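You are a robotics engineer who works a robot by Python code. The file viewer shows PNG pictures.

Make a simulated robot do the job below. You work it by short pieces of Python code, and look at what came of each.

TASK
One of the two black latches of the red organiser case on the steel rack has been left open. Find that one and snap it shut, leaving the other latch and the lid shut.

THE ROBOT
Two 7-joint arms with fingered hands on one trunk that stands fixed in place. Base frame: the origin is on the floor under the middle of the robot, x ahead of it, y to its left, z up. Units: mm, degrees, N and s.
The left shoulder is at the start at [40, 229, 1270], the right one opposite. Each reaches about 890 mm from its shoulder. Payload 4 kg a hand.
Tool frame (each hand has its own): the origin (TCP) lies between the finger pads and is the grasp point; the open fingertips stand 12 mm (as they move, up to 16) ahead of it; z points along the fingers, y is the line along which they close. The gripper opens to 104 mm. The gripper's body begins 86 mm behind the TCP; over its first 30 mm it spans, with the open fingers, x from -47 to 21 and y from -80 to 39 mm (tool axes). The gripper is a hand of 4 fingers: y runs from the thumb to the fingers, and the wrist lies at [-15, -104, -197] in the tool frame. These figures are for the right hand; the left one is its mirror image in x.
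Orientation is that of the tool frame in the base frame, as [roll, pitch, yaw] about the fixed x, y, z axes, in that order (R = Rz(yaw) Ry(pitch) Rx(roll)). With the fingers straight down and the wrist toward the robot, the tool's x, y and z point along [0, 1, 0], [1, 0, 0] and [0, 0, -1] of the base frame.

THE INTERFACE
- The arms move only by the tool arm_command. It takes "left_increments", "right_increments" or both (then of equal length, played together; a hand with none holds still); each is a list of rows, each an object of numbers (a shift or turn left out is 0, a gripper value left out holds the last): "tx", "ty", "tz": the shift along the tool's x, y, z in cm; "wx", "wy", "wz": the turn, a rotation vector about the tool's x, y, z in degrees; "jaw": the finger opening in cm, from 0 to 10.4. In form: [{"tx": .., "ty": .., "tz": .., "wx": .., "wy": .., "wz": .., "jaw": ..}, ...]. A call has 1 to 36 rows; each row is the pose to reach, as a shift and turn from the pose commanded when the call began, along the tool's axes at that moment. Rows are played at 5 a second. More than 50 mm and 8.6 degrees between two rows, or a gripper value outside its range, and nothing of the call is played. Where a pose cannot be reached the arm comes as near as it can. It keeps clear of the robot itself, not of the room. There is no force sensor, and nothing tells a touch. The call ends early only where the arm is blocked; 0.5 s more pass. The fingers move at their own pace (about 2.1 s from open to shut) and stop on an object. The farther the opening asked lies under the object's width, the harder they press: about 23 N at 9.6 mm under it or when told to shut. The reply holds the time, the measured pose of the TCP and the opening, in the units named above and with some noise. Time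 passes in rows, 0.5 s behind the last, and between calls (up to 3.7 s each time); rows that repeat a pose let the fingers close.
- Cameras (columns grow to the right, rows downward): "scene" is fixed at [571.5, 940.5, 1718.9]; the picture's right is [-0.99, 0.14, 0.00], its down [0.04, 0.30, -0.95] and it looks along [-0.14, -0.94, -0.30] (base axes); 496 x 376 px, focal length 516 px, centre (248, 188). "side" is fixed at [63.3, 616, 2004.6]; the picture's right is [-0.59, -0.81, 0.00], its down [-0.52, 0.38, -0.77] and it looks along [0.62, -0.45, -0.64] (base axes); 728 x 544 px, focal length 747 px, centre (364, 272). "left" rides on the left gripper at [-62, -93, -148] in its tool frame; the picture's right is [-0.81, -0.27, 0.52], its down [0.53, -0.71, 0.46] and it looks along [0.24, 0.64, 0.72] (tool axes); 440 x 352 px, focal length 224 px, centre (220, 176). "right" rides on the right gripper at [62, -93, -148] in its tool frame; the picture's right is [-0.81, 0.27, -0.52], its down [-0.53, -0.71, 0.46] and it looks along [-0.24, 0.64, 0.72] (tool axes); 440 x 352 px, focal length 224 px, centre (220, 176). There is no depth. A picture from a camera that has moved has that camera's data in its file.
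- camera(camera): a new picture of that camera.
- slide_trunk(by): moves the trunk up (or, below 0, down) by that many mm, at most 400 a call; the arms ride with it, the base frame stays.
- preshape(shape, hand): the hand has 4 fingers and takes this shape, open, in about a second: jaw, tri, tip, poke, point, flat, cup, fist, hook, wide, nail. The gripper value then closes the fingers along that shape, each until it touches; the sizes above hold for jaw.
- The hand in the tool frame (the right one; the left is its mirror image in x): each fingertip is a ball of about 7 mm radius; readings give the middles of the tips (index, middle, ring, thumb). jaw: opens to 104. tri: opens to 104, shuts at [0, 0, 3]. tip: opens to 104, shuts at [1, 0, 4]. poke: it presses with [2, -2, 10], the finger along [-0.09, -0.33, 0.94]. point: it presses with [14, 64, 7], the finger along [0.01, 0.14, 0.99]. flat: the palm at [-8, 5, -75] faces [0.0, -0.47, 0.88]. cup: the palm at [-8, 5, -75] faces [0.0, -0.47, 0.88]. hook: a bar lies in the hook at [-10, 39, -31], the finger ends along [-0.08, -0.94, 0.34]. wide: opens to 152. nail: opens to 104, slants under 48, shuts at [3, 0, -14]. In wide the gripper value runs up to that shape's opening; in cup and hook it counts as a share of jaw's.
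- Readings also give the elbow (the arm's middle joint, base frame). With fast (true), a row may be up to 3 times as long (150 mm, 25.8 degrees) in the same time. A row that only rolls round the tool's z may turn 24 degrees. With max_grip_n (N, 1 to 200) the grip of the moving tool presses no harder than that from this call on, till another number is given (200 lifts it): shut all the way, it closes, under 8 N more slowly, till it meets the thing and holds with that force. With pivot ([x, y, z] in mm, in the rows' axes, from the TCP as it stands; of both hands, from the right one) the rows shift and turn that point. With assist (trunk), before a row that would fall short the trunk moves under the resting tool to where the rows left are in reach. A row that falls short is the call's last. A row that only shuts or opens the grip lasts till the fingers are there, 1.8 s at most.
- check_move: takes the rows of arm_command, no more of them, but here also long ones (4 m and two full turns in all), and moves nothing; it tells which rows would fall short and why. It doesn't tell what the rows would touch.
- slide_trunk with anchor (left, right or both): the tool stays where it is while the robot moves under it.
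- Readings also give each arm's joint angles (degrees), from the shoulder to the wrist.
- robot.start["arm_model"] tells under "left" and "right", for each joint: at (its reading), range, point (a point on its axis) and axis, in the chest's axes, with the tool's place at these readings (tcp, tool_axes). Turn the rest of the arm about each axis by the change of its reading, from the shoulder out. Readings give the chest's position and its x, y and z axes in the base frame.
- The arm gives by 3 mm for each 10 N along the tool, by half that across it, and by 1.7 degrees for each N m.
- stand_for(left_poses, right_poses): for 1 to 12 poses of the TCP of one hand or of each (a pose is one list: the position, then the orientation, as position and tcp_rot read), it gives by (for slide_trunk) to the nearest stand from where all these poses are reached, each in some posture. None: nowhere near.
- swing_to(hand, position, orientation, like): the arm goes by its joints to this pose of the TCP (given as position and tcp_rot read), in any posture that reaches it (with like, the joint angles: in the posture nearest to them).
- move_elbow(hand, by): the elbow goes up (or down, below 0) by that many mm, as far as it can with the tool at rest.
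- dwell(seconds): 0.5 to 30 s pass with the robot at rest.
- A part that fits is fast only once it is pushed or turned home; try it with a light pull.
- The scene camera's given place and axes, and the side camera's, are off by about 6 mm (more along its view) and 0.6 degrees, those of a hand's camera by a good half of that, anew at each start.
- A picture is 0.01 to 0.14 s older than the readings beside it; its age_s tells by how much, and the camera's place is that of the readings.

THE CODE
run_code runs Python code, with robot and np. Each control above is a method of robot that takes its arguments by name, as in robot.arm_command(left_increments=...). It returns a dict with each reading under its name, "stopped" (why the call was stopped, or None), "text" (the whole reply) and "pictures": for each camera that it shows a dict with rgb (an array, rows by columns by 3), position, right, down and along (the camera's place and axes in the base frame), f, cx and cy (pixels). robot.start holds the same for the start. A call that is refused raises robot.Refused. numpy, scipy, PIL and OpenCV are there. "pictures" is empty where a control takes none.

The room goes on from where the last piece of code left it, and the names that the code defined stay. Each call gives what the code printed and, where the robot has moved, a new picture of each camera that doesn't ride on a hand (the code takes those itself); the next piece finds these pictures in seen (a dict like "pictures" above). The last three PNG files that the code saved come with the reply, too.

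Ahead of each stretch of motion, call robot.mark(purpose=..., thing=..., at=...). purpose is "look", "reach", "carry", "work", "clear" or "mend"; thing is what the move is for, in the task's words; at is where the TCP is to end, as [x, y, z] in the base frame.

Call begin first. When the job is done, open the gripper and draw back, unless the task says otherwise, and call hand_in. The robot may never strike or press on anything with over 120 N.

Request:
begin()

```text
The code runs in /workdir/runs/start0.
clock: 0.0
left_position: [338.8, 378.7, 1540.0]
left_tcp_rot: [-179.9, 0.0, 90.0]
left_gripper_width: 103.7
left_shape: jaw
left_fingertips: [[-5.9, 58.2, 3.6], [11.2, 59.7, 4.1], [27.6, 60.2, -0.2], [-0.6, -59.0, 2.4]]
left_joint angles: [11.0, 129.8, 40.9, 85.3, 124.5, -98.9, 21.1]
left_elbow: [18.9, 483.8, 1506.7]
right_position: [448.9, 68.8, 1540.8]
right_tcp_rot: [-180.0, -0.1, 89.9]
right_gripper_width: 103.7
right_shape: jaw
right_fingertips: [[6.0, 57.8, 2.6], [-11.4, 58.3, 3.4], [-28.0, 59.3, 0.4], [0.4, -58.4, 1.9]]
right_joint angles: [148.1, -2.0, -87.6, 53.0, -74.5, 103.4, -122.8]
right_elbow: [218.3, -188.9, 1563.1]
trunk travel left (down, up): [-475.0, 32.0]
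chest position: [15.6, -0.8, 1270.1]
chest axes: [[0.9999, -0.0004, -0.0133], [0.0004, 1.0, 0.0], [0.0133, 0.0, 0.9999]]
at 0 s; pictures: scene, side
```

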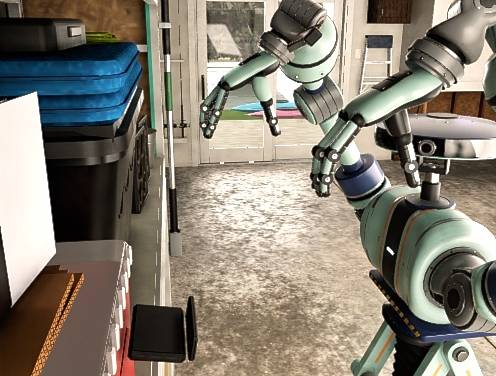

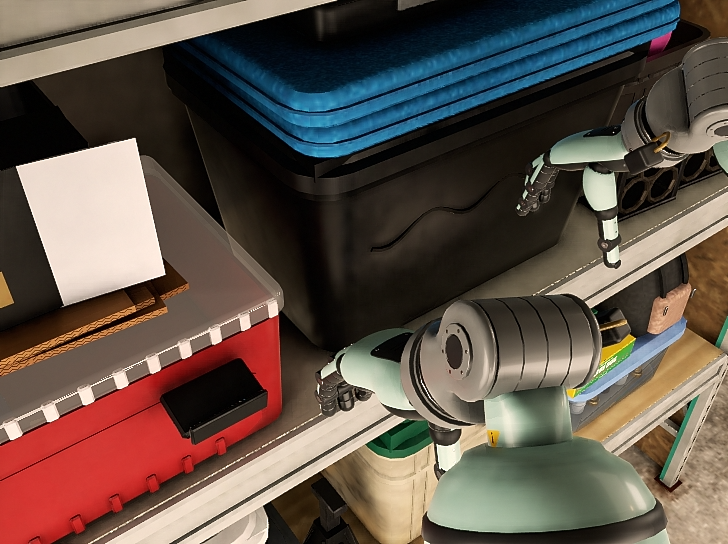

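```python
from PIL import Image
import json
print(robot.start.keys())
print(robot.start['arm_model'])
pics={}
for c in ['scene','side','left','right']:
    r=robot.camera(camera=c)
    p=r['pictures'][c]; pics[c]=p
    print(c,{k:v for k,v in p.items() if k!='rgb'})
def save(p,name,box=None,s=2):
    im=Image.fromarray(p['rgb'])
    if box: im=im.crop(box)
    im=im.resize((int(im.width*s),int(im.height*s)),Image.LANCZOS); im.save(name)
save(pics['scene'],'a.png',(0,200,260,376),4)
save(pics['side'],'b.png',(0,260,340,544),3)
save(pics['left'],'c.png',None,2)
```

```text
dict_keys(['stopped', 'text', 'clock', 'left_position', 'left_tcp_rot', 'left_gripper_width', 'left_shape', 'left_fingertips', 'left_joint angles', 'left_elbow', 'right_position', 'right_tcp_rot', 'right_gripper_width', 'right_shape', 'right_fingertips', 'right_joint angles', 'right_elbow', 'trunk travel left (down, up)', 'chest position', 'chest axes', 'pictures', 'arm_model'])
{'left': {'at': [11.01, 129.79, 40.89, 85.34, 124.53, -98.93, 21.07], 'range': [[-66.0, 170.0], [-23.0, 147.0], [-147.0, 147.0], [2.0, 144.0], [-164.0, 164.0], [-115.0, 115.0], [-172.0, 172.0]], 'point': [[23.1, 157.9, 0.7], [23.1, 228.9, 0.7], [9.6, 308.3, 65.5], [-2.5, 480.8, 236.3], [55.1, 469.3, 323.8], [189.1, 393.1, 473.0], [223.4, 393.1, 430.0]], 'axis': [[0.0, -1.0, 0.0], [0.979, 0.0, 0.2039], [0.1305, -0.7683, -0.6266], [0.7594, 0.4838, -0.4351], [-0.6247, 0.3553, -0.6953], [-0.2806, -0.9332, -0.2247], [-0.6228, -0.0011, 0.7824]], 'slides': [False, False, False, False, False, False, False], 'tcp': [298.8, 378.3, 278.6], 'tool_axes': [[-0.0007, 1.0, 0.0008], [0.9996, 0.0007, 0.0265], [0.0265, 0.0008, -0.9996]]}, 'right': {'at': [148.13, -1.96, -87.62, 52.98, -74.5, 103.43, -122.75], 'range': [[-66.0, 170.0], [-23.0, 147.0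], [-147.0, 147.0], [2.0, 144.0], [-164.0, 164.0], [-115.0, 115.0], [-172.0, 172.0]], 'point': [[23.1, -158.0, 0.7], [23.1, -228.9, 0.7], [76.5, -225.4, 89.1], [199.4, -186.8, 295.3], [240.0, -121.7, 367.6], [297.6, 53.7, 476.8], [331.9, 53.6, 433.8]], 'axis': [[0.0, -1.0, 0.0], [0.8562, 0.0, -0.5166], [0.5163, 0.0341, 0.8557], [-0.8547, -0.0415, 0.5174], [0.2685, 0.8178, 0.5091], [-0.6565, 0.5421, -0.5245], [0.6233, -0.0018, -0.782]], 'slides': [False, False, False, False, False, False, False], 'tcp': [407.4, 68.4, 282.4], 'tool_axes': [[0.0021, 1.0, -0.0006], [0.9996, -0.0021, 0.0272], [0.0272, -0.0007, -0.9996]]}}
scene {'position': array([ 571.5,  940.5, 1718.9]), 'right': array([-0.9895,  0.1446,  0.    ]), 'down': array([ 0.0438,  0.2997, -0.953 ]), 'along': array([-0.1378, -0.943 , -0.3029]), 'f': 516.5, 'cx': 248.0, 'cy': 188.0, 'age_s': 0.027}
side {'position': array([  63.3,  616. , 2004.6]), 'right': array([-0.588 , -0.8088,  0.    ]), 'down': array([-0.5171,  0.3759, -0.769 ]), 'along': array([ 0.622 , -0.4522, -0.6393]), 'f': 747.3, 'cx': 364.0, 'cy': 272.0, 'age_s': 0.027}
left {'position': array([ 246.4,  315.6, 1687.4]), 'right': array([-0.2746, -0.8102, -0.5179]), 'down': array([-0.713 ,  0.533 , -0.4557]), 'along': array([ 0.6452,  0.2442, -0.724 ]), 'f': 223.5, 'cx': 220.0, 'cy': 176.0, 'age_s': 0.017}
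right {'position': array([ 356.3,  130.1, 1688.1]), 'right': array([ 0.2725, -0.8107,  0.5181]), 'down': array([-0.7144, -0.5312, -0.4554]), 'along': array([ 0.6445, -0.2461, -0.724 ]), 'f': 223.5, 'cx': 220.0, 'cy': 176.0, 'age_s': 0.028}
at 0 s; pictures: a.png, b.png, c.png
```

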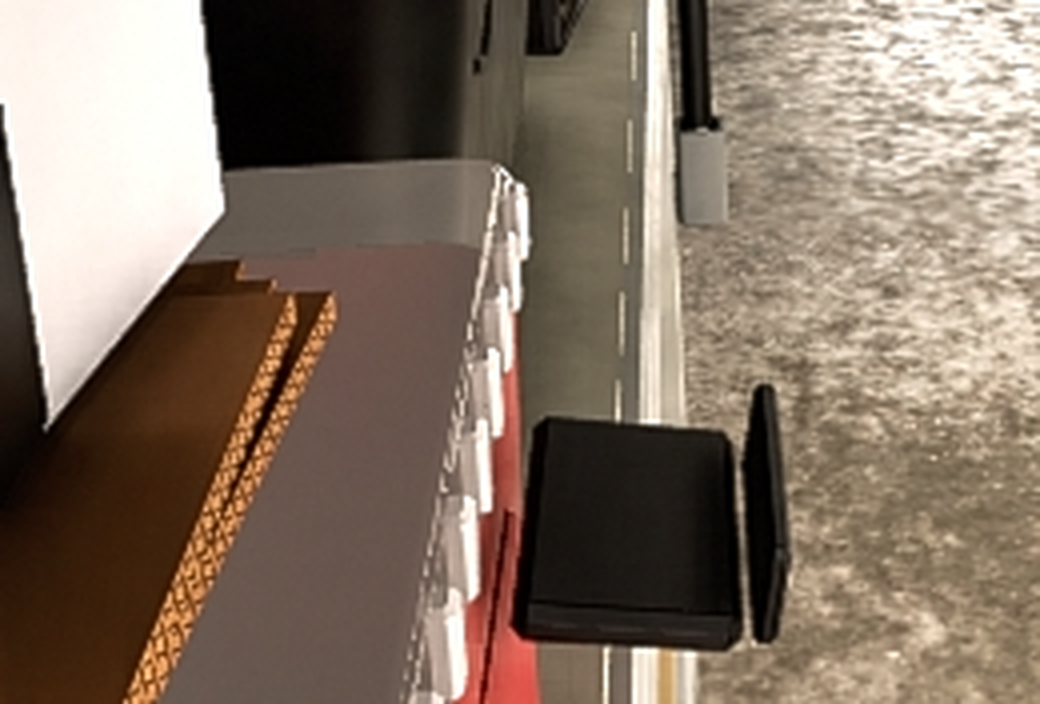

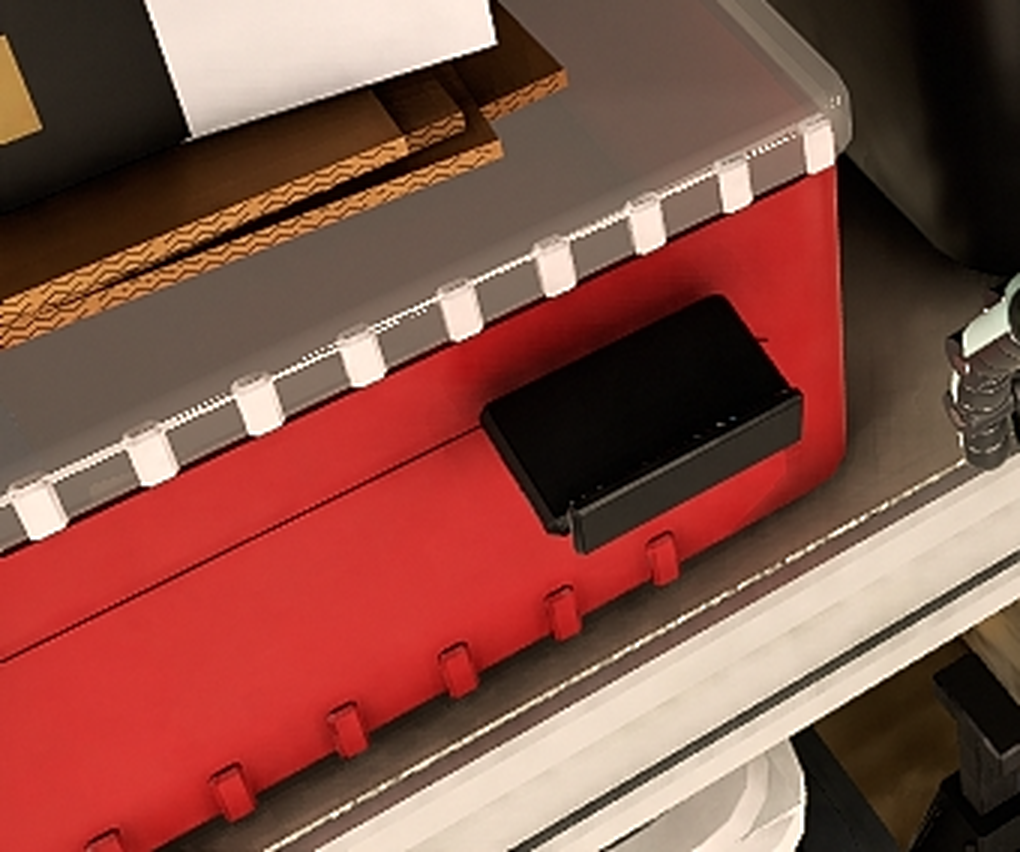

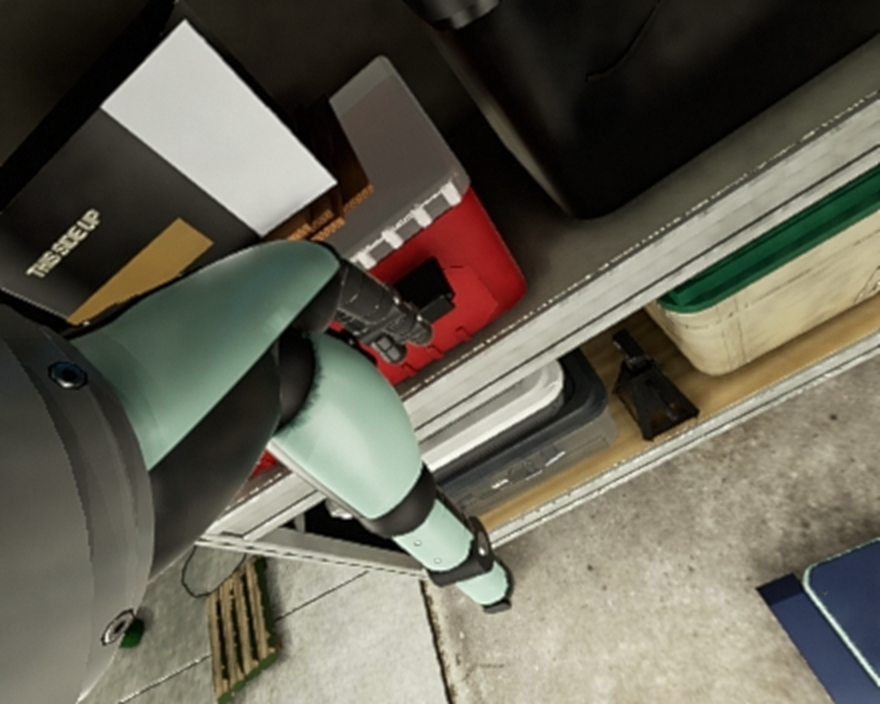

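```python
def save(p,name,box=None,s=2,g=1.0):
    a=(255*(p['rgb']/255.)**g).astype(np.uint8)
    im=Image.fromarray(a)
    if box: im=im.crop(box)
    im=im.resize((int(im.width*s),int(im.height*s)),Image.BICUBIC); im.save(name)
save(pics['scene'],'a.png',(110,280,210,376),10,0.5)
save(pics['side'],'b.png',(150,340,290,460),8,0.5)
save(pics['right'],'c.png',None,2.5,0.8)
```

```text
at 0 s; pictures: a.png, b.png, c.png
```

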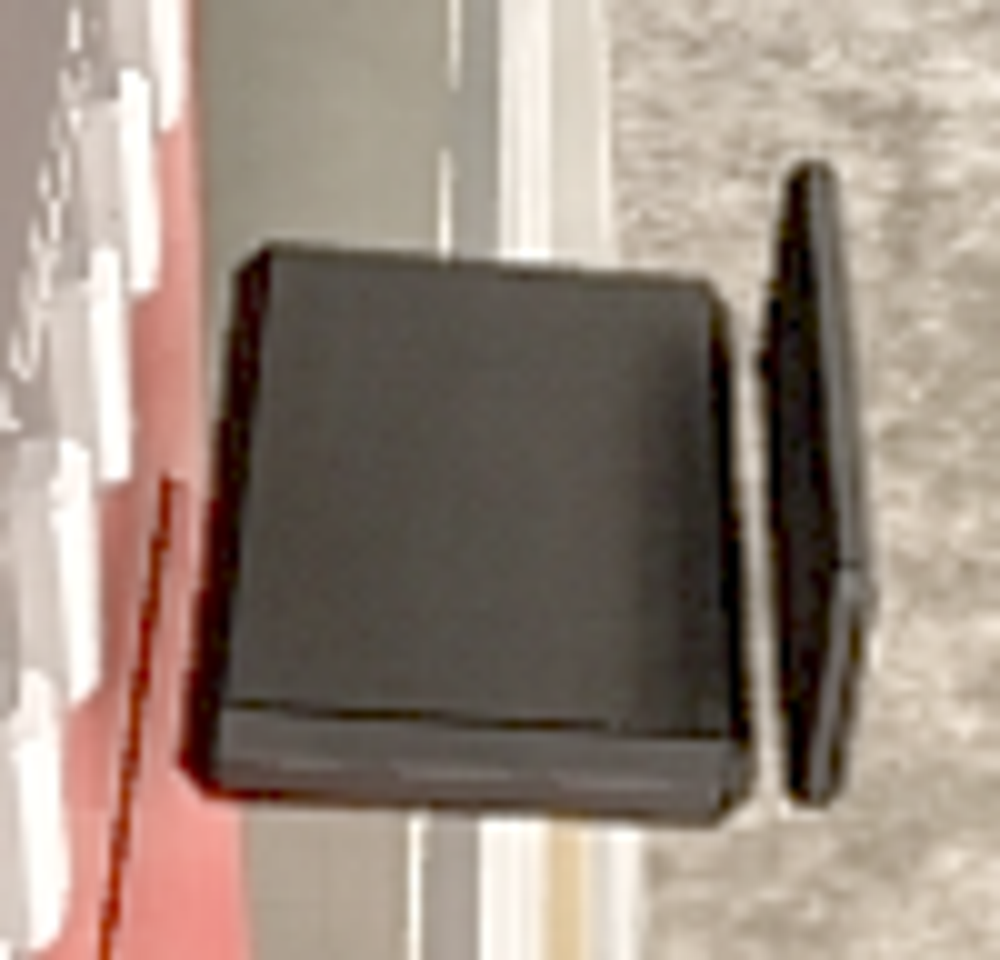

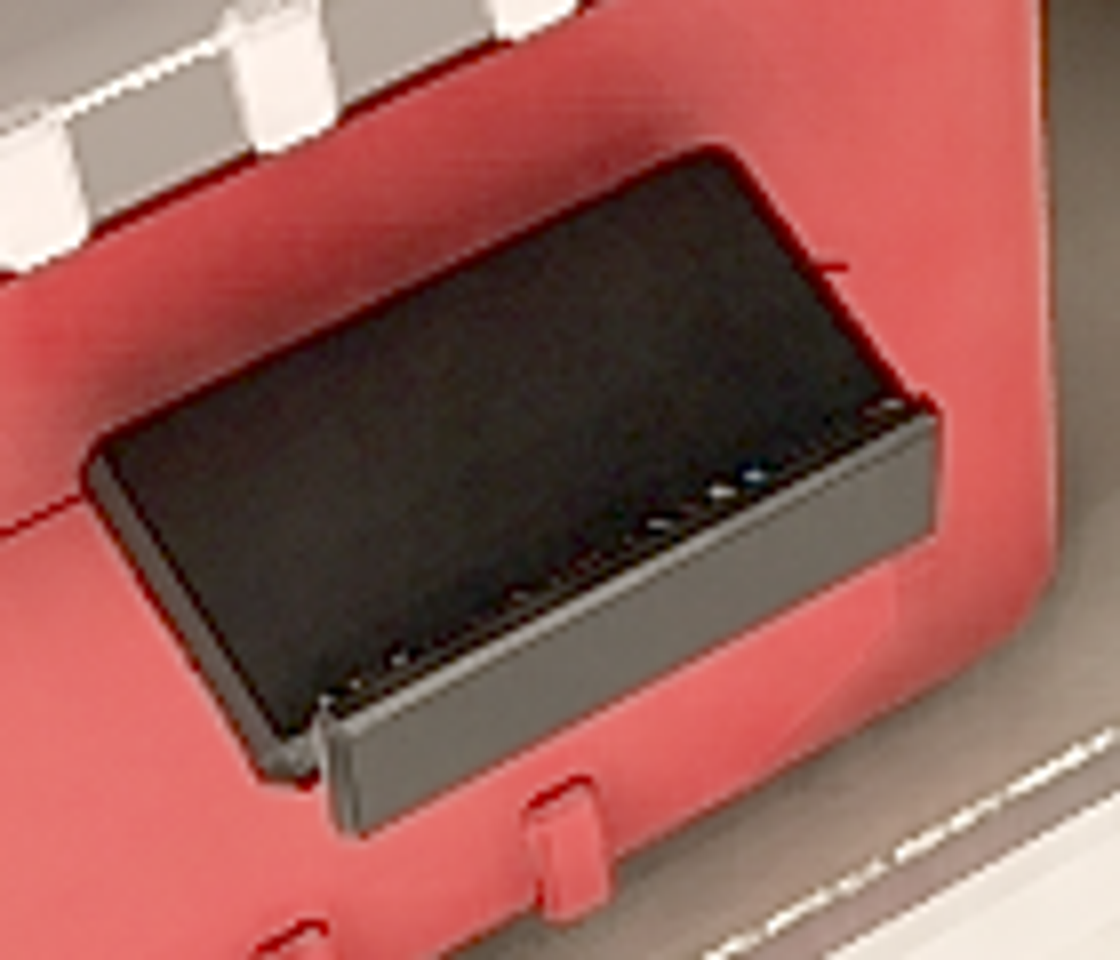

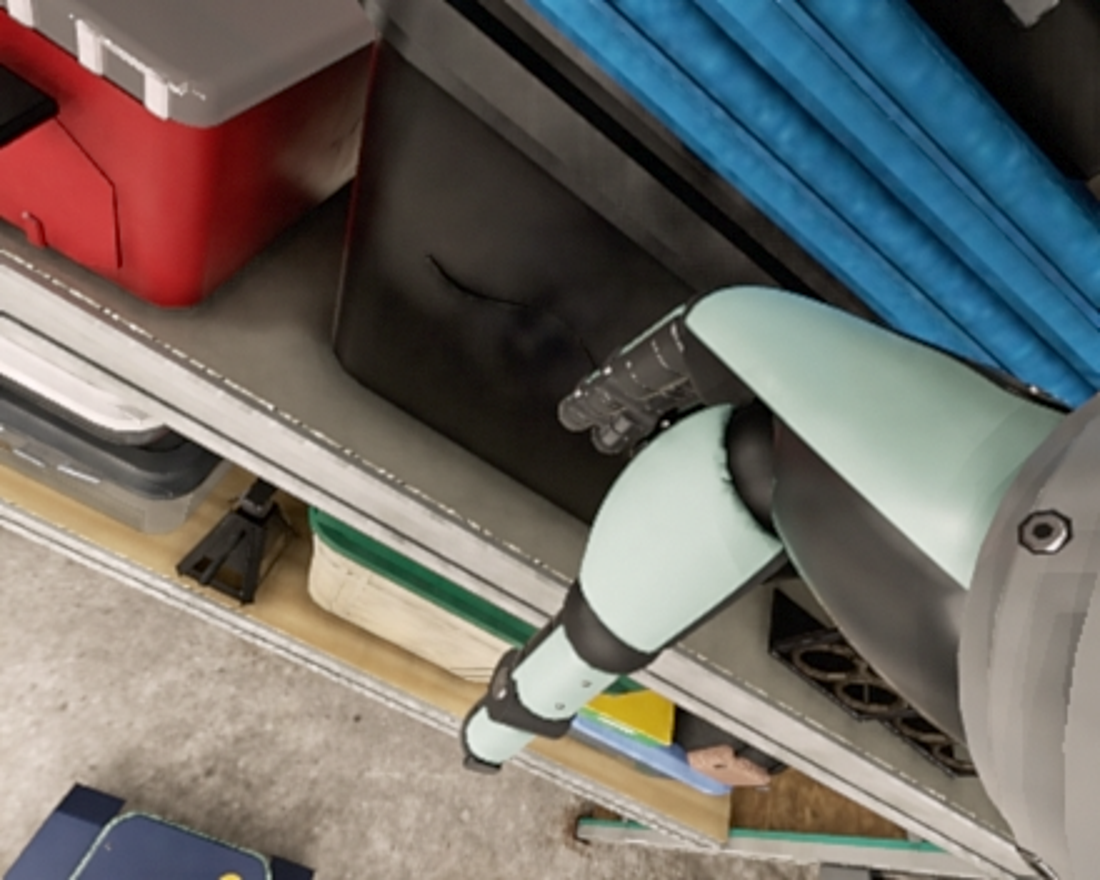

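```python
def ray(p,uv):
    d=p['along']+p['right']*(uv[0]-p['cx'])/p['f']+p['down']*(uv[1]-p['cy'])/p['f']
    return np.array(p['position'],float),d/np.linalg.norm(d)
def tri(*obs):
    A=np.zeros((3,3));b=np.zeros(3)
    rs=[ray(p,uv) for p,uv in obs]
    for o,d in rs:
        M=np.eye(3)-np.outer(d,d);A+=M;b+=M@o
    X=np.linalg.solve(A,b)
    return X.round(1),[round(float(np.linalg.norm(np.cross(X-o,d))),1) for o,d in rs]
def proj(p,X):
    v=np.array(X,float)-p['position'];z=v@p['along']
    return np.array([p['cx']+p['f']*(v@p['right'])/z,p['cy']+p['f']*(v@p['down'])/z])
S,D=pics['scene'],pics['side']
for n,a,b in [('in near',(132.8,350.5),(163.1,395.6)),('in far',(137,305),(239.4,358.5)),('out near',(183,353.8),(185,432.5)),
 ('hook top near',(195,337),(191.9,429.4)),('hook top far',(191,296),(266.2,390.6)),('hook bot near',(191,360.5),(194.4,444.4))]:
    print(n,tri((S,a),(D,b)))
save(pics['scene'],'a.png',(60,220,180,376),7,0.8)
save(pics['left'],'b.png',(150,60,290,200),7,0.7)
save(pics['right'],'c.png',(0,0,140,140),7,0.7)
```

```text
in near (array([ 619.6,  476.7, 1397.2]), [4.7, 4.7])
in far (array([ 620.7,  384.4, 1396.3]), [4.7, 4.7])
out near (array([ 568.7,  476.9, 1387.9]), [5.0, 5.0])
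hook top near (array([ 555.4,  473. , 1404.1]), [5.2, 5.2])
hook top far (array([ 556.1,  386.5, 1403.9]), [5.2, 5.2])
hook bot near (array([ 560.1,  472.4, 1375. ]), [5.7, 5.7])
at 0 s; pictures: a.png, b.png, c.png
```

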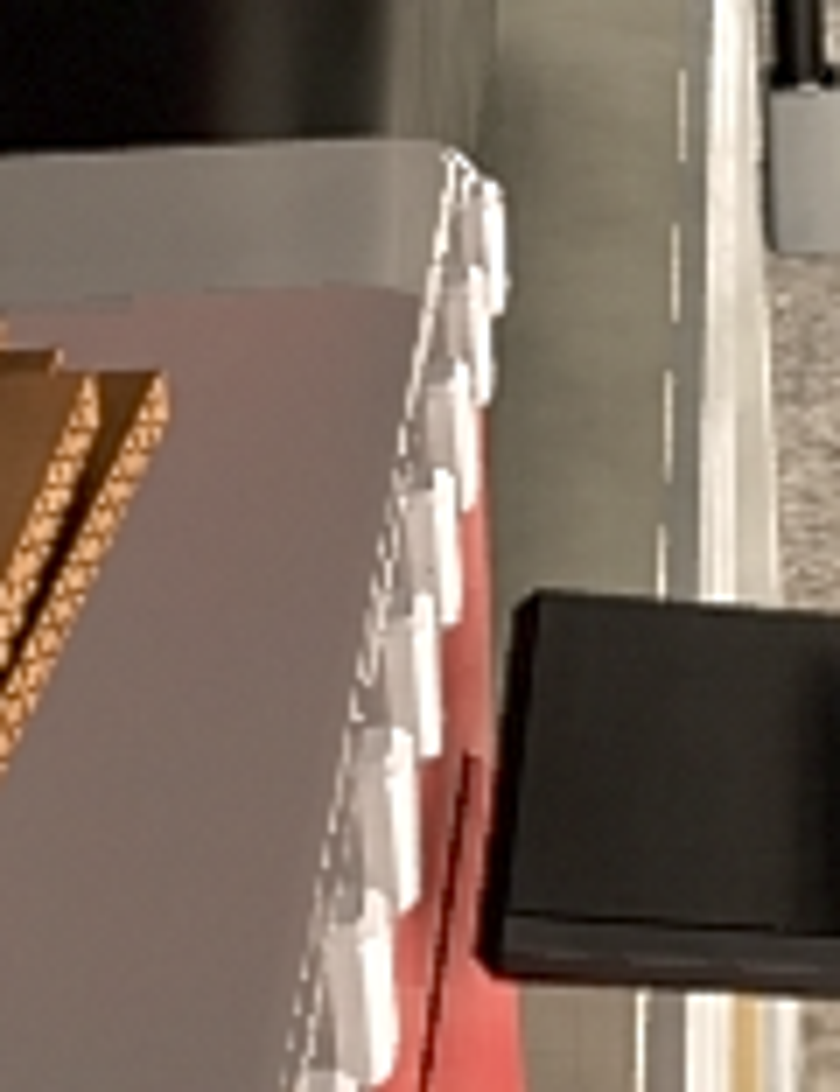

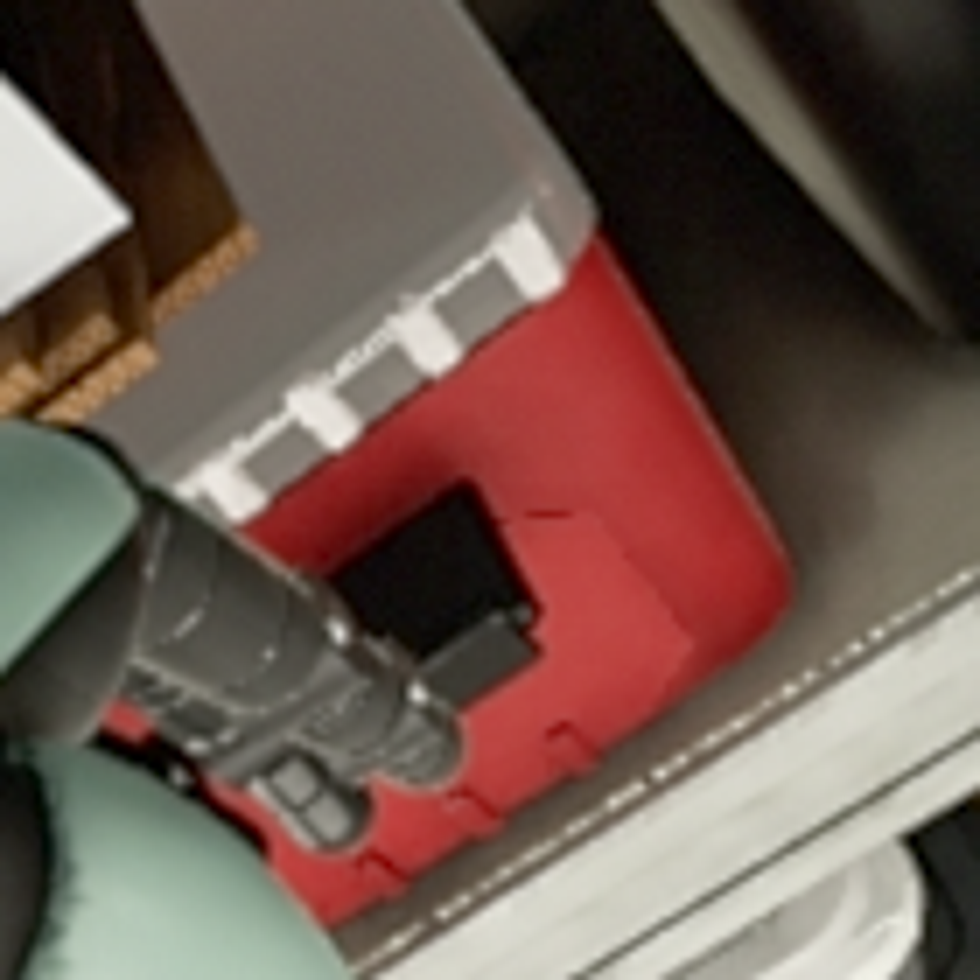

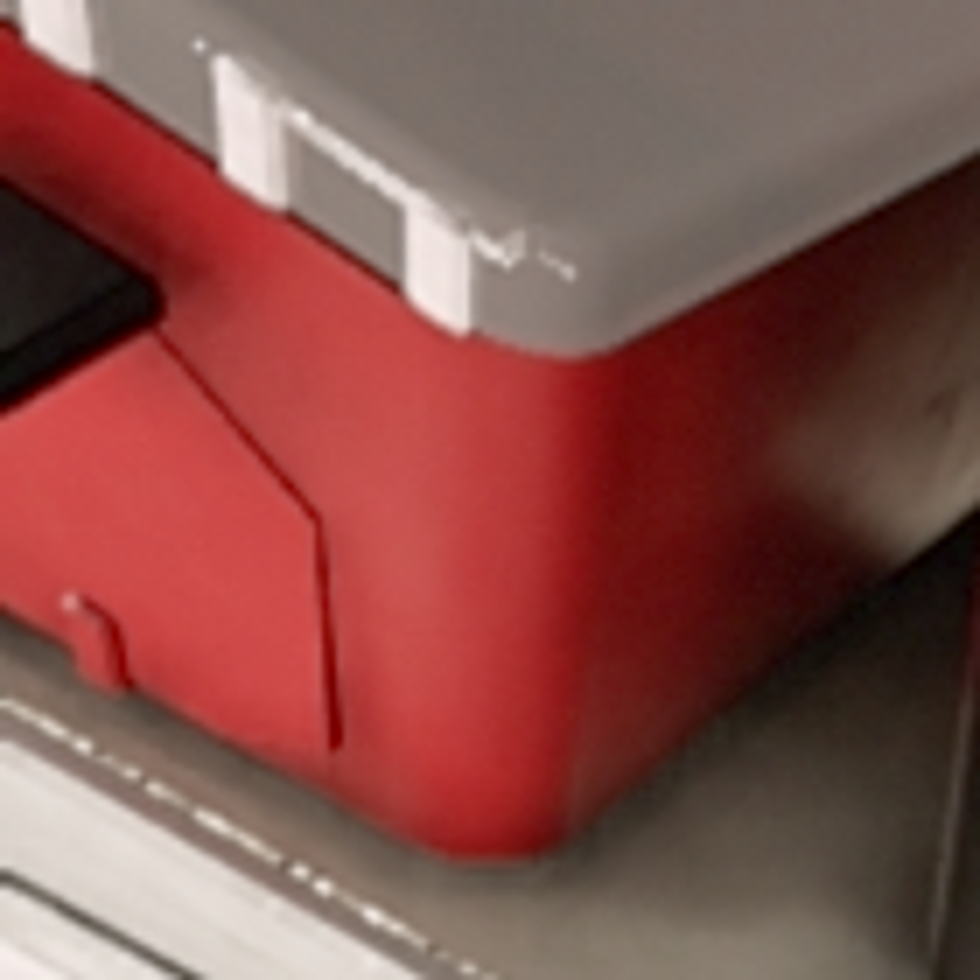

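```python
L,R=pics['left'],pics['right']
pts={'rib1b':[(S,(131,264.6)),(D,(273.3,316.7)),(L,(228.3,101.4)),(R,(62.9,46.4))],
'rib1t':[(S,(130.3,246.4)),(D,(272.3,301.7)),(L,(223.1,92.6)),(R,(62.4,30.7))],
'rib2b':[(S,(129.3,277.4)),(D,(245.7,329.3)),(L,(213.6,111.7)),(R,(35.7,28.6))],
'rib2t':[(S,(128.3,258.6)),(D,(244.3,315)),(L,(207.9,104.6)),(R,(35,11.4))],
'infar':[(S,(137,305)),(D,(239.4,358.5)),(L,(216.9,128.6)),(R,(21.4,40))],
'hooktf':[(S,(191,296)),(D,(266.2,390.6)),(L,(225,146.9))],
'footrib':[(D,(221.7,453.5)),(L,(233.5,169.8)),(R,(15,98))],
}
for k,v in pts.items():
    print(k,tri(*v), 'LR',tri(*v[-2:]))
def onplane(p,uv,ax,val):
    o,d=ray(p,uv);t=(val-o[ax])/d[ax];return (o+t*d).round(1)
save(pics['side'],'a.png',None,2,0.8)
save(pics['scene'],'b.png',None,2.5,0.8)
save(pics['left'],'c.png',(60,120,300,352),4,0.8)
```

```text
rib1b (array([ 630.8,  331.7, 1425.5]), [3.1, 5.9, 1.4, 1.6]) LR (array([ 632.9,  331.6, 1425.5]), [0.2, 0.2])
rib1t (array([ 629.6,  331.1, 1449.7]), [3.9, 6.4, 1.3, 1.5]) LR (array([ 629.6,  330.1, 1451. ]), [0.5, 0.5])
rib2b (array([ 630. ,  367.7, 1426.4]), [3.0, 5.7, 2.4, 0.3]) LR (array([ 628.6,  366.2, 1429. ]), [0.8, 0.8])
rib2t (array([ 629.2,  367.2, 1449.6]), [4.1, 6.5, 0.9, 1.9]) LR (array([ 630.1,  366.7, 1450.4]), [0.7, 0.7])
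infar (array([ 621.6,  383.8, 1396.9]), [3.5, 6.0, 1.5, 2.5]) LR (array([ 621. ,  382.6, 1399. ]), [1.6, 1.6])
hooktf (array([ 556.8,  383.7, 1401.6]), [5.3, 5.7, 1.9]) LR (array([ 562. ,  384.2, 1392.7]), [2.4, 2.4])
footrib (array([ 631.8,  423.7, 1240.7]), [4.7, 3.5, 1.3]) LR (array([ 632.6,  422.9, 1243.5]), [1.1, 1.1])
at 0 s; pictures: a.png, b.png, c.png
```

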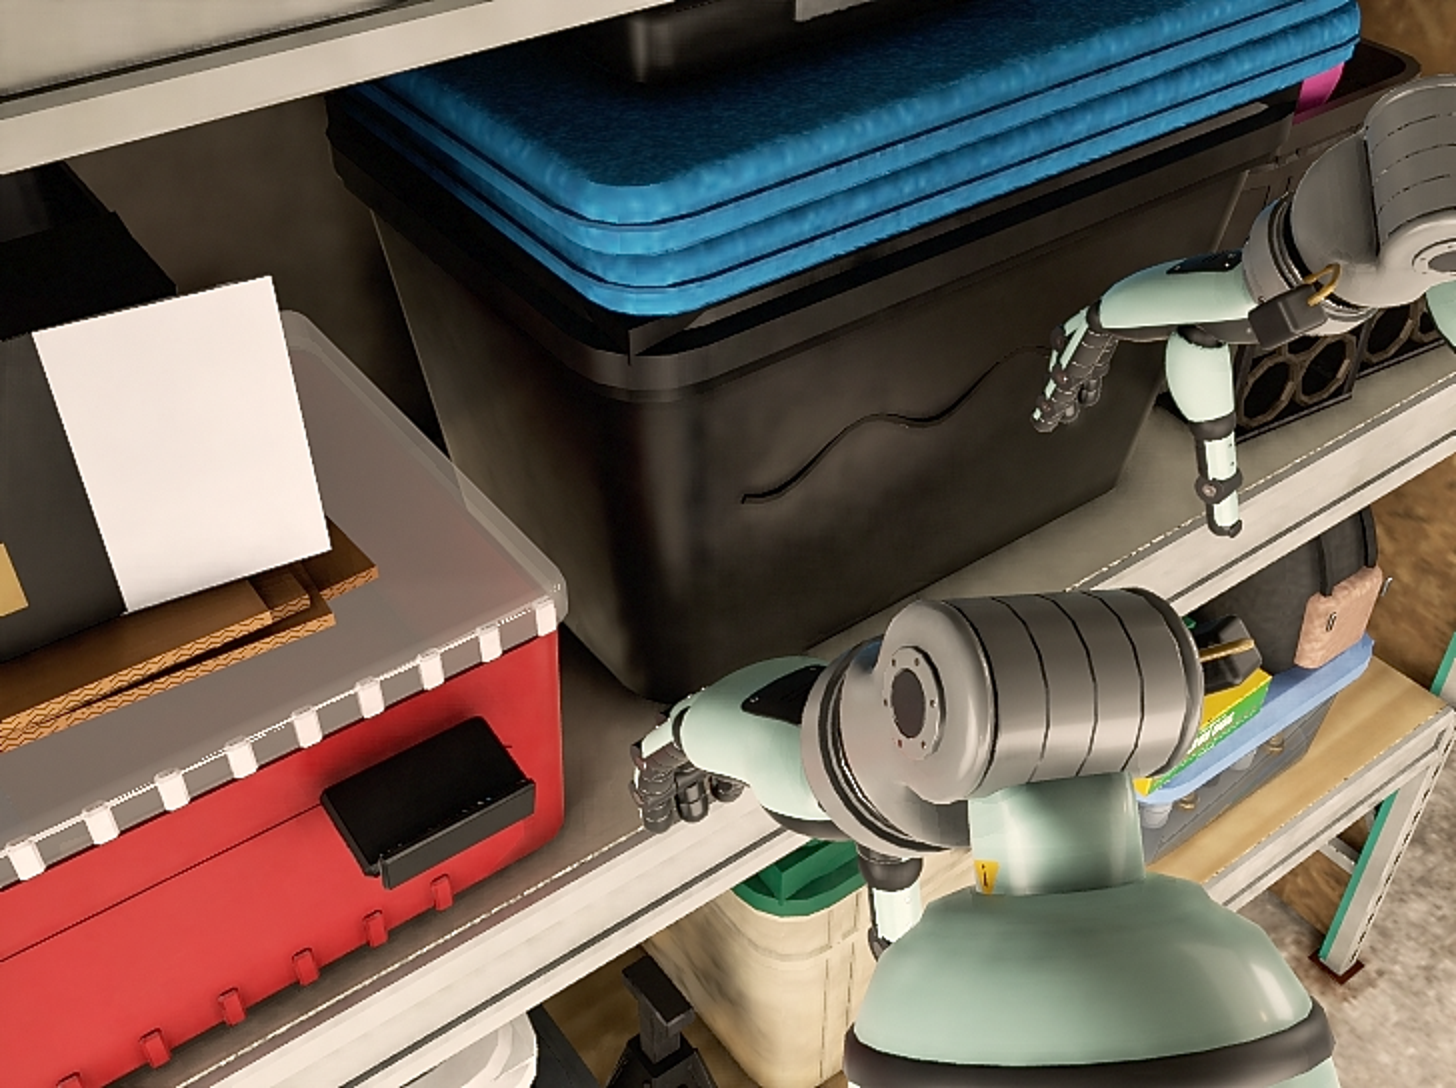

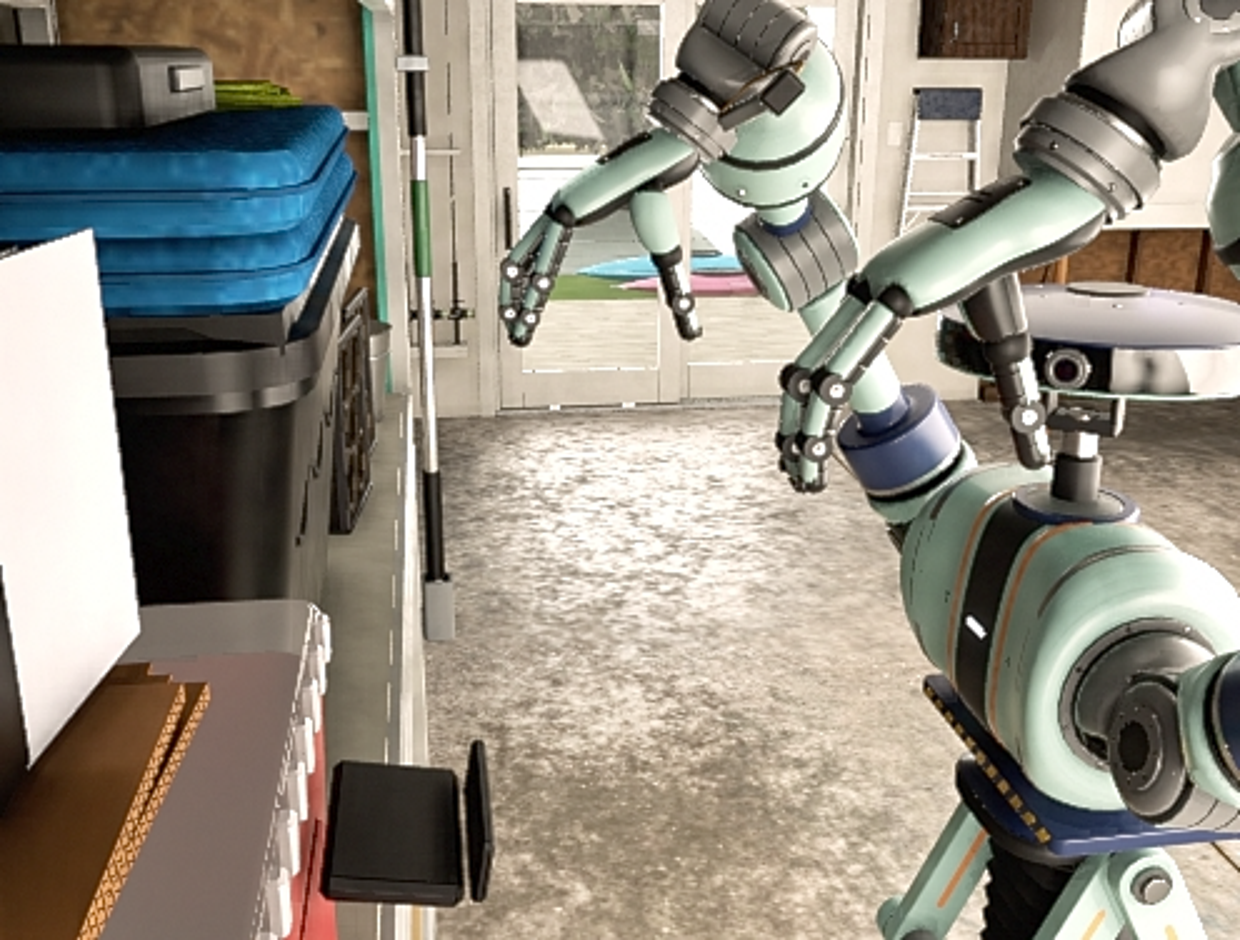

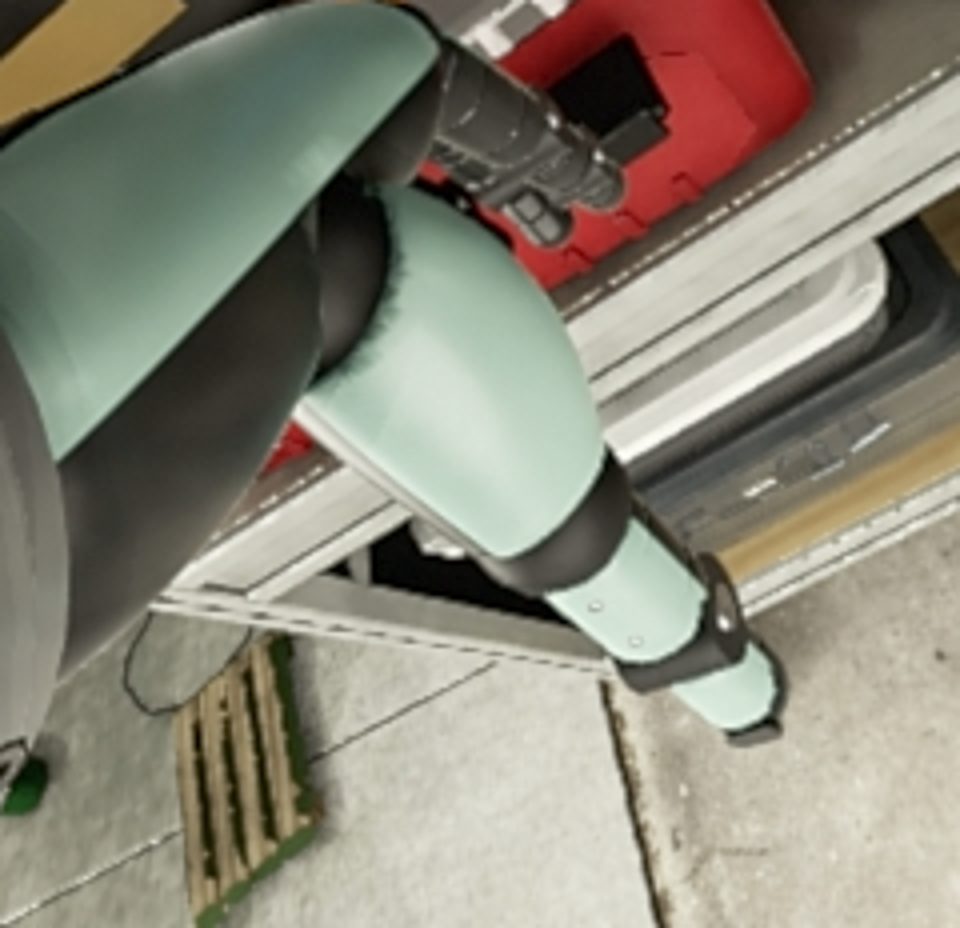

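```python
from scipy.spatial.transform import Rotation as Rot, Slerp
from PIL import ImageDraw
def RR(rpy): return Rot.from_euler('xyz',rpy,degrees=True).as_matrix()
st=robot.start
def tips(r,h): return np.array(r[h+'_position'])+np.array(r[h+'_fingertips'])@RR(r[h+'_tcp_rot']).T
def over(p,name,P,box,s,g=0.7,rad=None):
    a=(255*(p['rgb']/255.)**g).astype(np.uint8)
    im=Image.fromarray(a).crop(box); im=im.resize((int(im.width*s),int(im.height*s)),Image.BICUBIC)
    d=ImageDraw.Draw(im)
    for X in P:
        u=(proj(p,X)-box[:2])*s
        q=3 if rad is None else rad*p['f']/((np.array(X)-p['position'])@p['along'])*s
        d.ellipse([u[0]-q,u[1]-q,u[0]+q,u[1]+q],outline=(0,255,0))
    im.save(name)
T=np.vstack([tips(st,'left'),tips(st,'right')])
over(S,'a.png',T,(190,90,440,210),5,rad=7)
over(D,'b.png',T,(300,170,640,490),3.5,rad=7)
def rows_for(p0,R0,poses):
    out=[]
    for p,Rm in poses:
        t=R0.T@(np.array(p)-p0)/10; w=Rot.from_matrix(R0.T@Rm).as_rotvec(degrees=True)
        out.append(dict(tx=float(t[0]),ty=float(t[1]),tz=float(t[2]),wx=float(w[0]),wy=float(w[1]),wz=float(w[2])))
    return out
p0=np.array(st['left_position']);R0=RR(st['left_tcp_rot'])
def Rfwd(up=0,yaw=0):
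    B=np.array([[0,1,0],[0,0,1],[1,0,0]],float).T
    return Rot.from_euler('yz',[-up,yaw],degrees=True).as_matrix()@B
R1=Rfwd(0,0); print(R1,np.linalg.det(R1))
tipL=np.array([-14,63,0.])
def tcp(tip,Rm): return np.array(tip)-Rm@tipL
sl=Slerp([0,1],Rot.from_matrix([R0,R1]))
p1=tcp([540,430,1350],R1)
poses=[(p0+(p1-p0)*s,sl(s).as_matrix()) for s in np.linspace(0,1,15)[1:]]
poses+=[(tcp(t,R1),R1) for t in [(578,430,1362),(575,430,1395),(590,430,1425),(615,430,1437)]]
print(robot.check_move(left_increments=rows_for(p0,R0,poses))['text'])
```

```text
[[0. 0. 1.]
 [1. 0. 0.]
 [0. 1. 0.]] 1.0
every row is in reach
left fingertips at the last pose, as now bent (base frame): [[617.0, 438.0, 1433.0], [618.0, 455.0, 1434.0], [614.0, 472.0, 1435.0], [617.0, 444.0, 1316.0]]
at 0 s; pictures: scene, side, a.png, b.png
```

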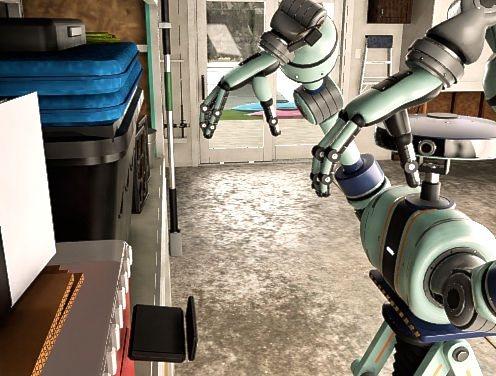

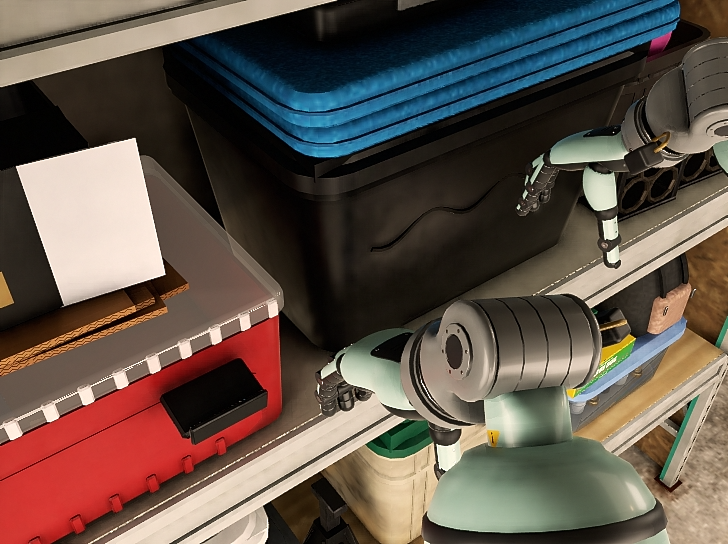

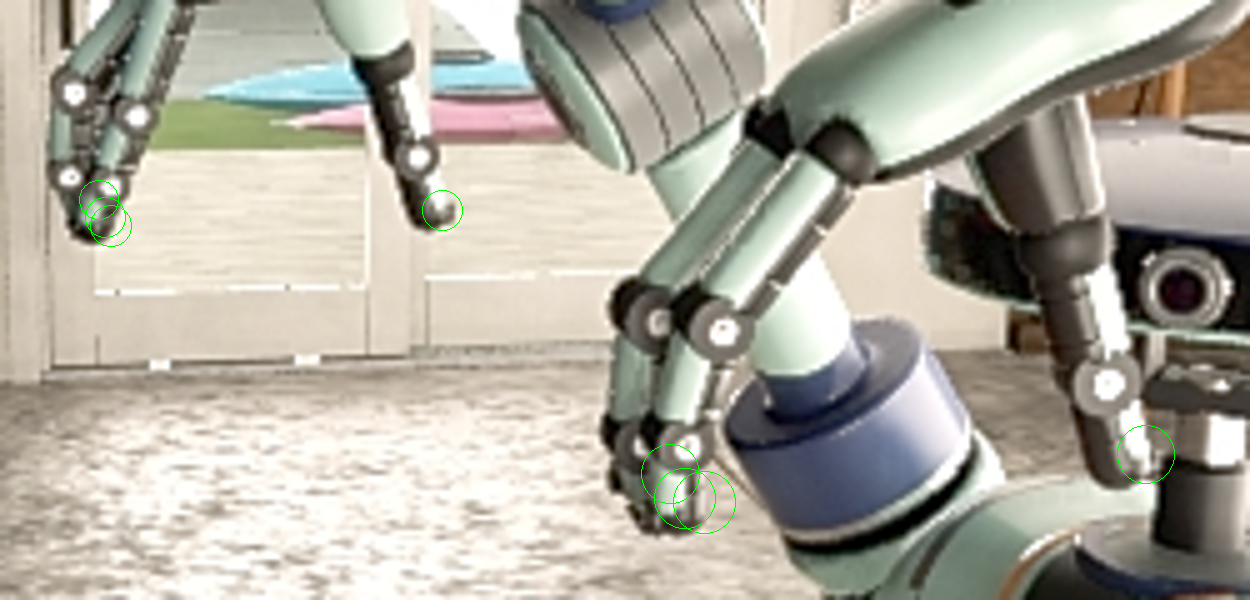

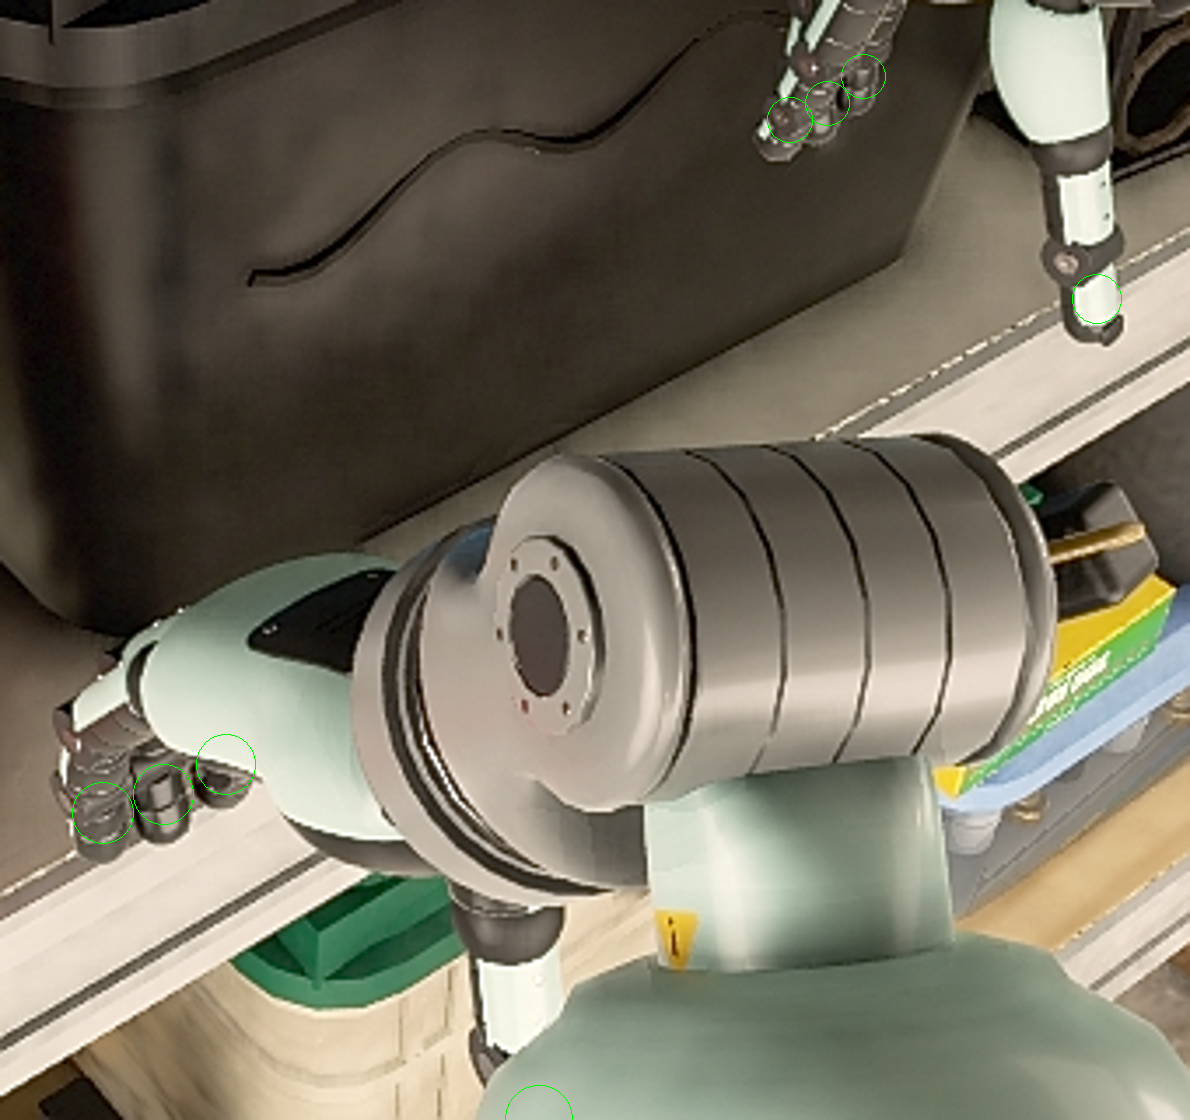

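```python
from scipy.optimize import least_squares
cams={'scene':S,'side':D,'left':L,'right':R}
nm={id(v):k for k,v in cams.items()}
allp={k:[(nm[id(p)],uv) for p,uv in v] for k,v in pts.items()}
allp.update({'innear':[('scene',(132.8,350.5)),('side',(163.1,395.6))],'outnear':[('scene',(183,353.8)),('side',(185,432.5))],
'hooktn':[('scene',(195,337)),('side',(191.9,429.4))],'hookbn':[('scene',(191,360.5)),('side',(194.4,444.4))]})
sc=lambda u,v:(190+u/5,90+v/5); sd=lambda u,v:(300+u/3.5,170+v/3.5)
known=[('scene',T[3],sc(1120,457)),('scene',T[2],sc(678,502)),('scene',T[7],sc(433,208)),('scene',T[4],sc(95,222)),
('side',T[2],sd(102,835)),('side',T[1],sd(163,817)),('side',T[0],sd(222,783)),('side',T[4],sd(780,140)),('side',T[7],sd(1092,320))]
def adj(p,x):
    Q=Rot.from_rotvec(x[3:],degrees=True).as_matrix()
    q=dict(p);q['position']=p['position']+x[:3]
    for k in('right','down','along'): q[k]=Q@p[k]
    return q
keys=list(allp); cn=list(cams)
def res(x):
    C={c:adj(cams[c],x[6*i:6*i+6]) for i,c in enumerate(cn)}
    r=[]
    for i,c in enumerate(cn):
        s=1 if i<2 else .55
        r+=list(x[6*i:6*i+3]/(4.5*s))+list(x[6*i+3:6*i+6]/(.45*s))
    for j,k in enumerate(keys):
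        X=x[24+3*j:27+3*j]
        for c,uv in allp[k]: r+=list((proj(C[c],X)-uv)/0.8)
    for c,X,uv in known: r+=list((proj(C[c],X)-uv)/1.5)
    return np.array(r)
x0=np.concatenate([np.zeros(24)]+[tri(*[(cams[c],uv) for c,uv in allp[k]])[0] for k in keys])
o=least_squares(res,x0,loss='soft_l1');x=o.x
off={c:x[6*i:6*i+6] for i,c in enumerate(cn)}
print({c:v.round(2) for c,v in off.items()}); print(np.abs(o.fun).max(),o.cost)
for j,k in enumerate(keys): print(k,x[24+3*j:27+3*j].round(1))
Sa=adj(S,off['scene']);Da=adj(D,off['side'])
yn=x[24+3*keys.index('innear')+1]
for n,uv in [('inner end',(185,760)),('inner bottom',(215,797)),('outer bottom',(715,822)),('outer end',(752,775)),('inner top',(228,705))]:
    print(n,onplane(Sa,(110+uv[0]/10,280+uv[1]/10),1,yn))
```

```text
{'scene': array([-3.41,  3.45,  1.65,  0.1 ,  0.07, -0.06]), 'side': array([ 0.86,  0.58,  1.83, -0.23, -0.23, -0.17]), 'left': array([-0.08,  0.46,  0.09, -0.  ,  0.06, -0.01]), 'right': array([-0.65,  0.78, -0.97,  0.01,  0.03,  0.05])}
2.6398909306602647 9.495990249566612
rib1b [ 628.7  330.8 1427.1]
rib1t [ 627.5  330.5 1451.4]
rib2b [ 627.9  367.  1427.8]
rib2t [ 627.2  366.4 1451.3]
infar [ 619.6  383.3 1398.8]
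hooktf [ 555.   384.8 1405.4]
footrib [ 628.4  420.9 1246.8]
innear [ 618.9  475.2 1398.9]
outnear [ 567.7  475.9 1389.9]
hooktn [ 554.2  472.1 1406.2]
hookbn [ 559.1  471.5 1377.1]
inner end [ 623.5  475.2 1392.4]
inner bottom [ 620.7  475.2 1387.7]
outer bottom [ 569.6  475.2 1379.2]
outer end [ 565.5  475.2 1384.6]
inner top [ 618.7  475.2 1398.6]
at 0 s; pictures: none, as the robot has not moved
```

```python
def bez(P,s):
    P=[np.array(p,float) for p in P]
    while len(P)>1: P=[a+(b-a)*s for a,b in zip(P[:-1],P[1:])]
    return P[0]
pre=np.array([540,429,1354.])
robot.mark(purpose='reach',thing='open black latch of the red organiser case',at=[float(v) for v in tcp(pre,R1)])
r=robot.preshape(shape='point',hand='left')
print(r['left_fingertips'],r['left_position'],r['left_tcp_rot'])
t0=p0+R0@tipL
N=18; poses=[]
for i in range(1,N+1):
    u=i/N; s=u*u*(3-2*u)
    Rm=sl(s).as_matrix(); poses.append((tcp(bez([t0,(455,425,1365),pre],s),Rm),Rm))
rows=rows_for(p0,R0,poses)
c=robot.check_move(left_increments=rows); print(c['text'])
if 'every row is in reach' in c['text']:
    r=robot.arm_command(left_increments=rows); print(r['text'])
    cmd=poses[-1]
    print(tips(r,'left'))
    L2=robot.camera(camera='left')['pictures']['left']; save(L2,'a.png',None,2.5,0.8)
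```

```text
[[-14.0, 63.4, -0.7], [9.1, -8.2, -55.0], [25.1, -9.7, -59.7], [-19.2, 33.1, -27.1]] [339.0, 379.1, 1539.8] [-179.9, -0.1, 90.0]
every row is in reach
left fingertips at the last pose, as now bent (base frame): [[538.0, 429.0, 1355.0], [485.0, 452.0, 1283.0], [480.0, 468.0, 1282.0], [514.0, 424.0, 1325.0]]
clock: 6.5
left_position: [539.3, 442.3, 1291.9]
left_tcp_rot: [89.8, -0.1, 89.9]
left_gripper_width: 96.4
left_shape: point
left_fingertips: [[-14.7, 62.2, -0.1], [9.4, -6.6, -56.8], [25.7, -9.9, -63.1], [-17.3, 30.8, -27.0]]
left_joint angles: [4.3, 31.6, 27.2, 121.9, 63.9, -7.9, -23.6]
left_elbow: [88.9, 422.2, 985.2]
right_position: [449.1, 68.3, 1540.8]
right_tcp_rot: [-180.0, 0.0, 89.8]
right_gripper_width: 103.7
right_shape: jaw
right_fingertips: [[6.0, 57.8, 2.6], [-11.4, 58.3, 3.4], [-28.0, 59.3, 0.4], [0.4, -58.4, 1.9]]
right_joint angles: [148.2, -2.2, -87.6, 52.3, -74.5, 103.7, -123.2]
right_elbow: [219.7, -183.8, 1560.5]
left joints allow a turn about the tool's z of: [250.0, -330.0]
trunk travel left (down, up): [-475.0, 32.0]
chest position: [16.7, 0.2, 1268.4]
chest axes: [[0.9999, 0.0, -0.0134], [0.0, 1.0, 0.0001], [0.0134, -0.0001, 0.9999]]
[[ 538.95703682  427.49204027 1354.07352093]
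 [ 482.53989759  451.81093033 1285.11818765]
 [ 476.27992363  468.12765399 1281.82467056]
 [ 512.16240605  424.99377271 1322.57532382]]
at 6 s; pictures: scene, side, a.png
```

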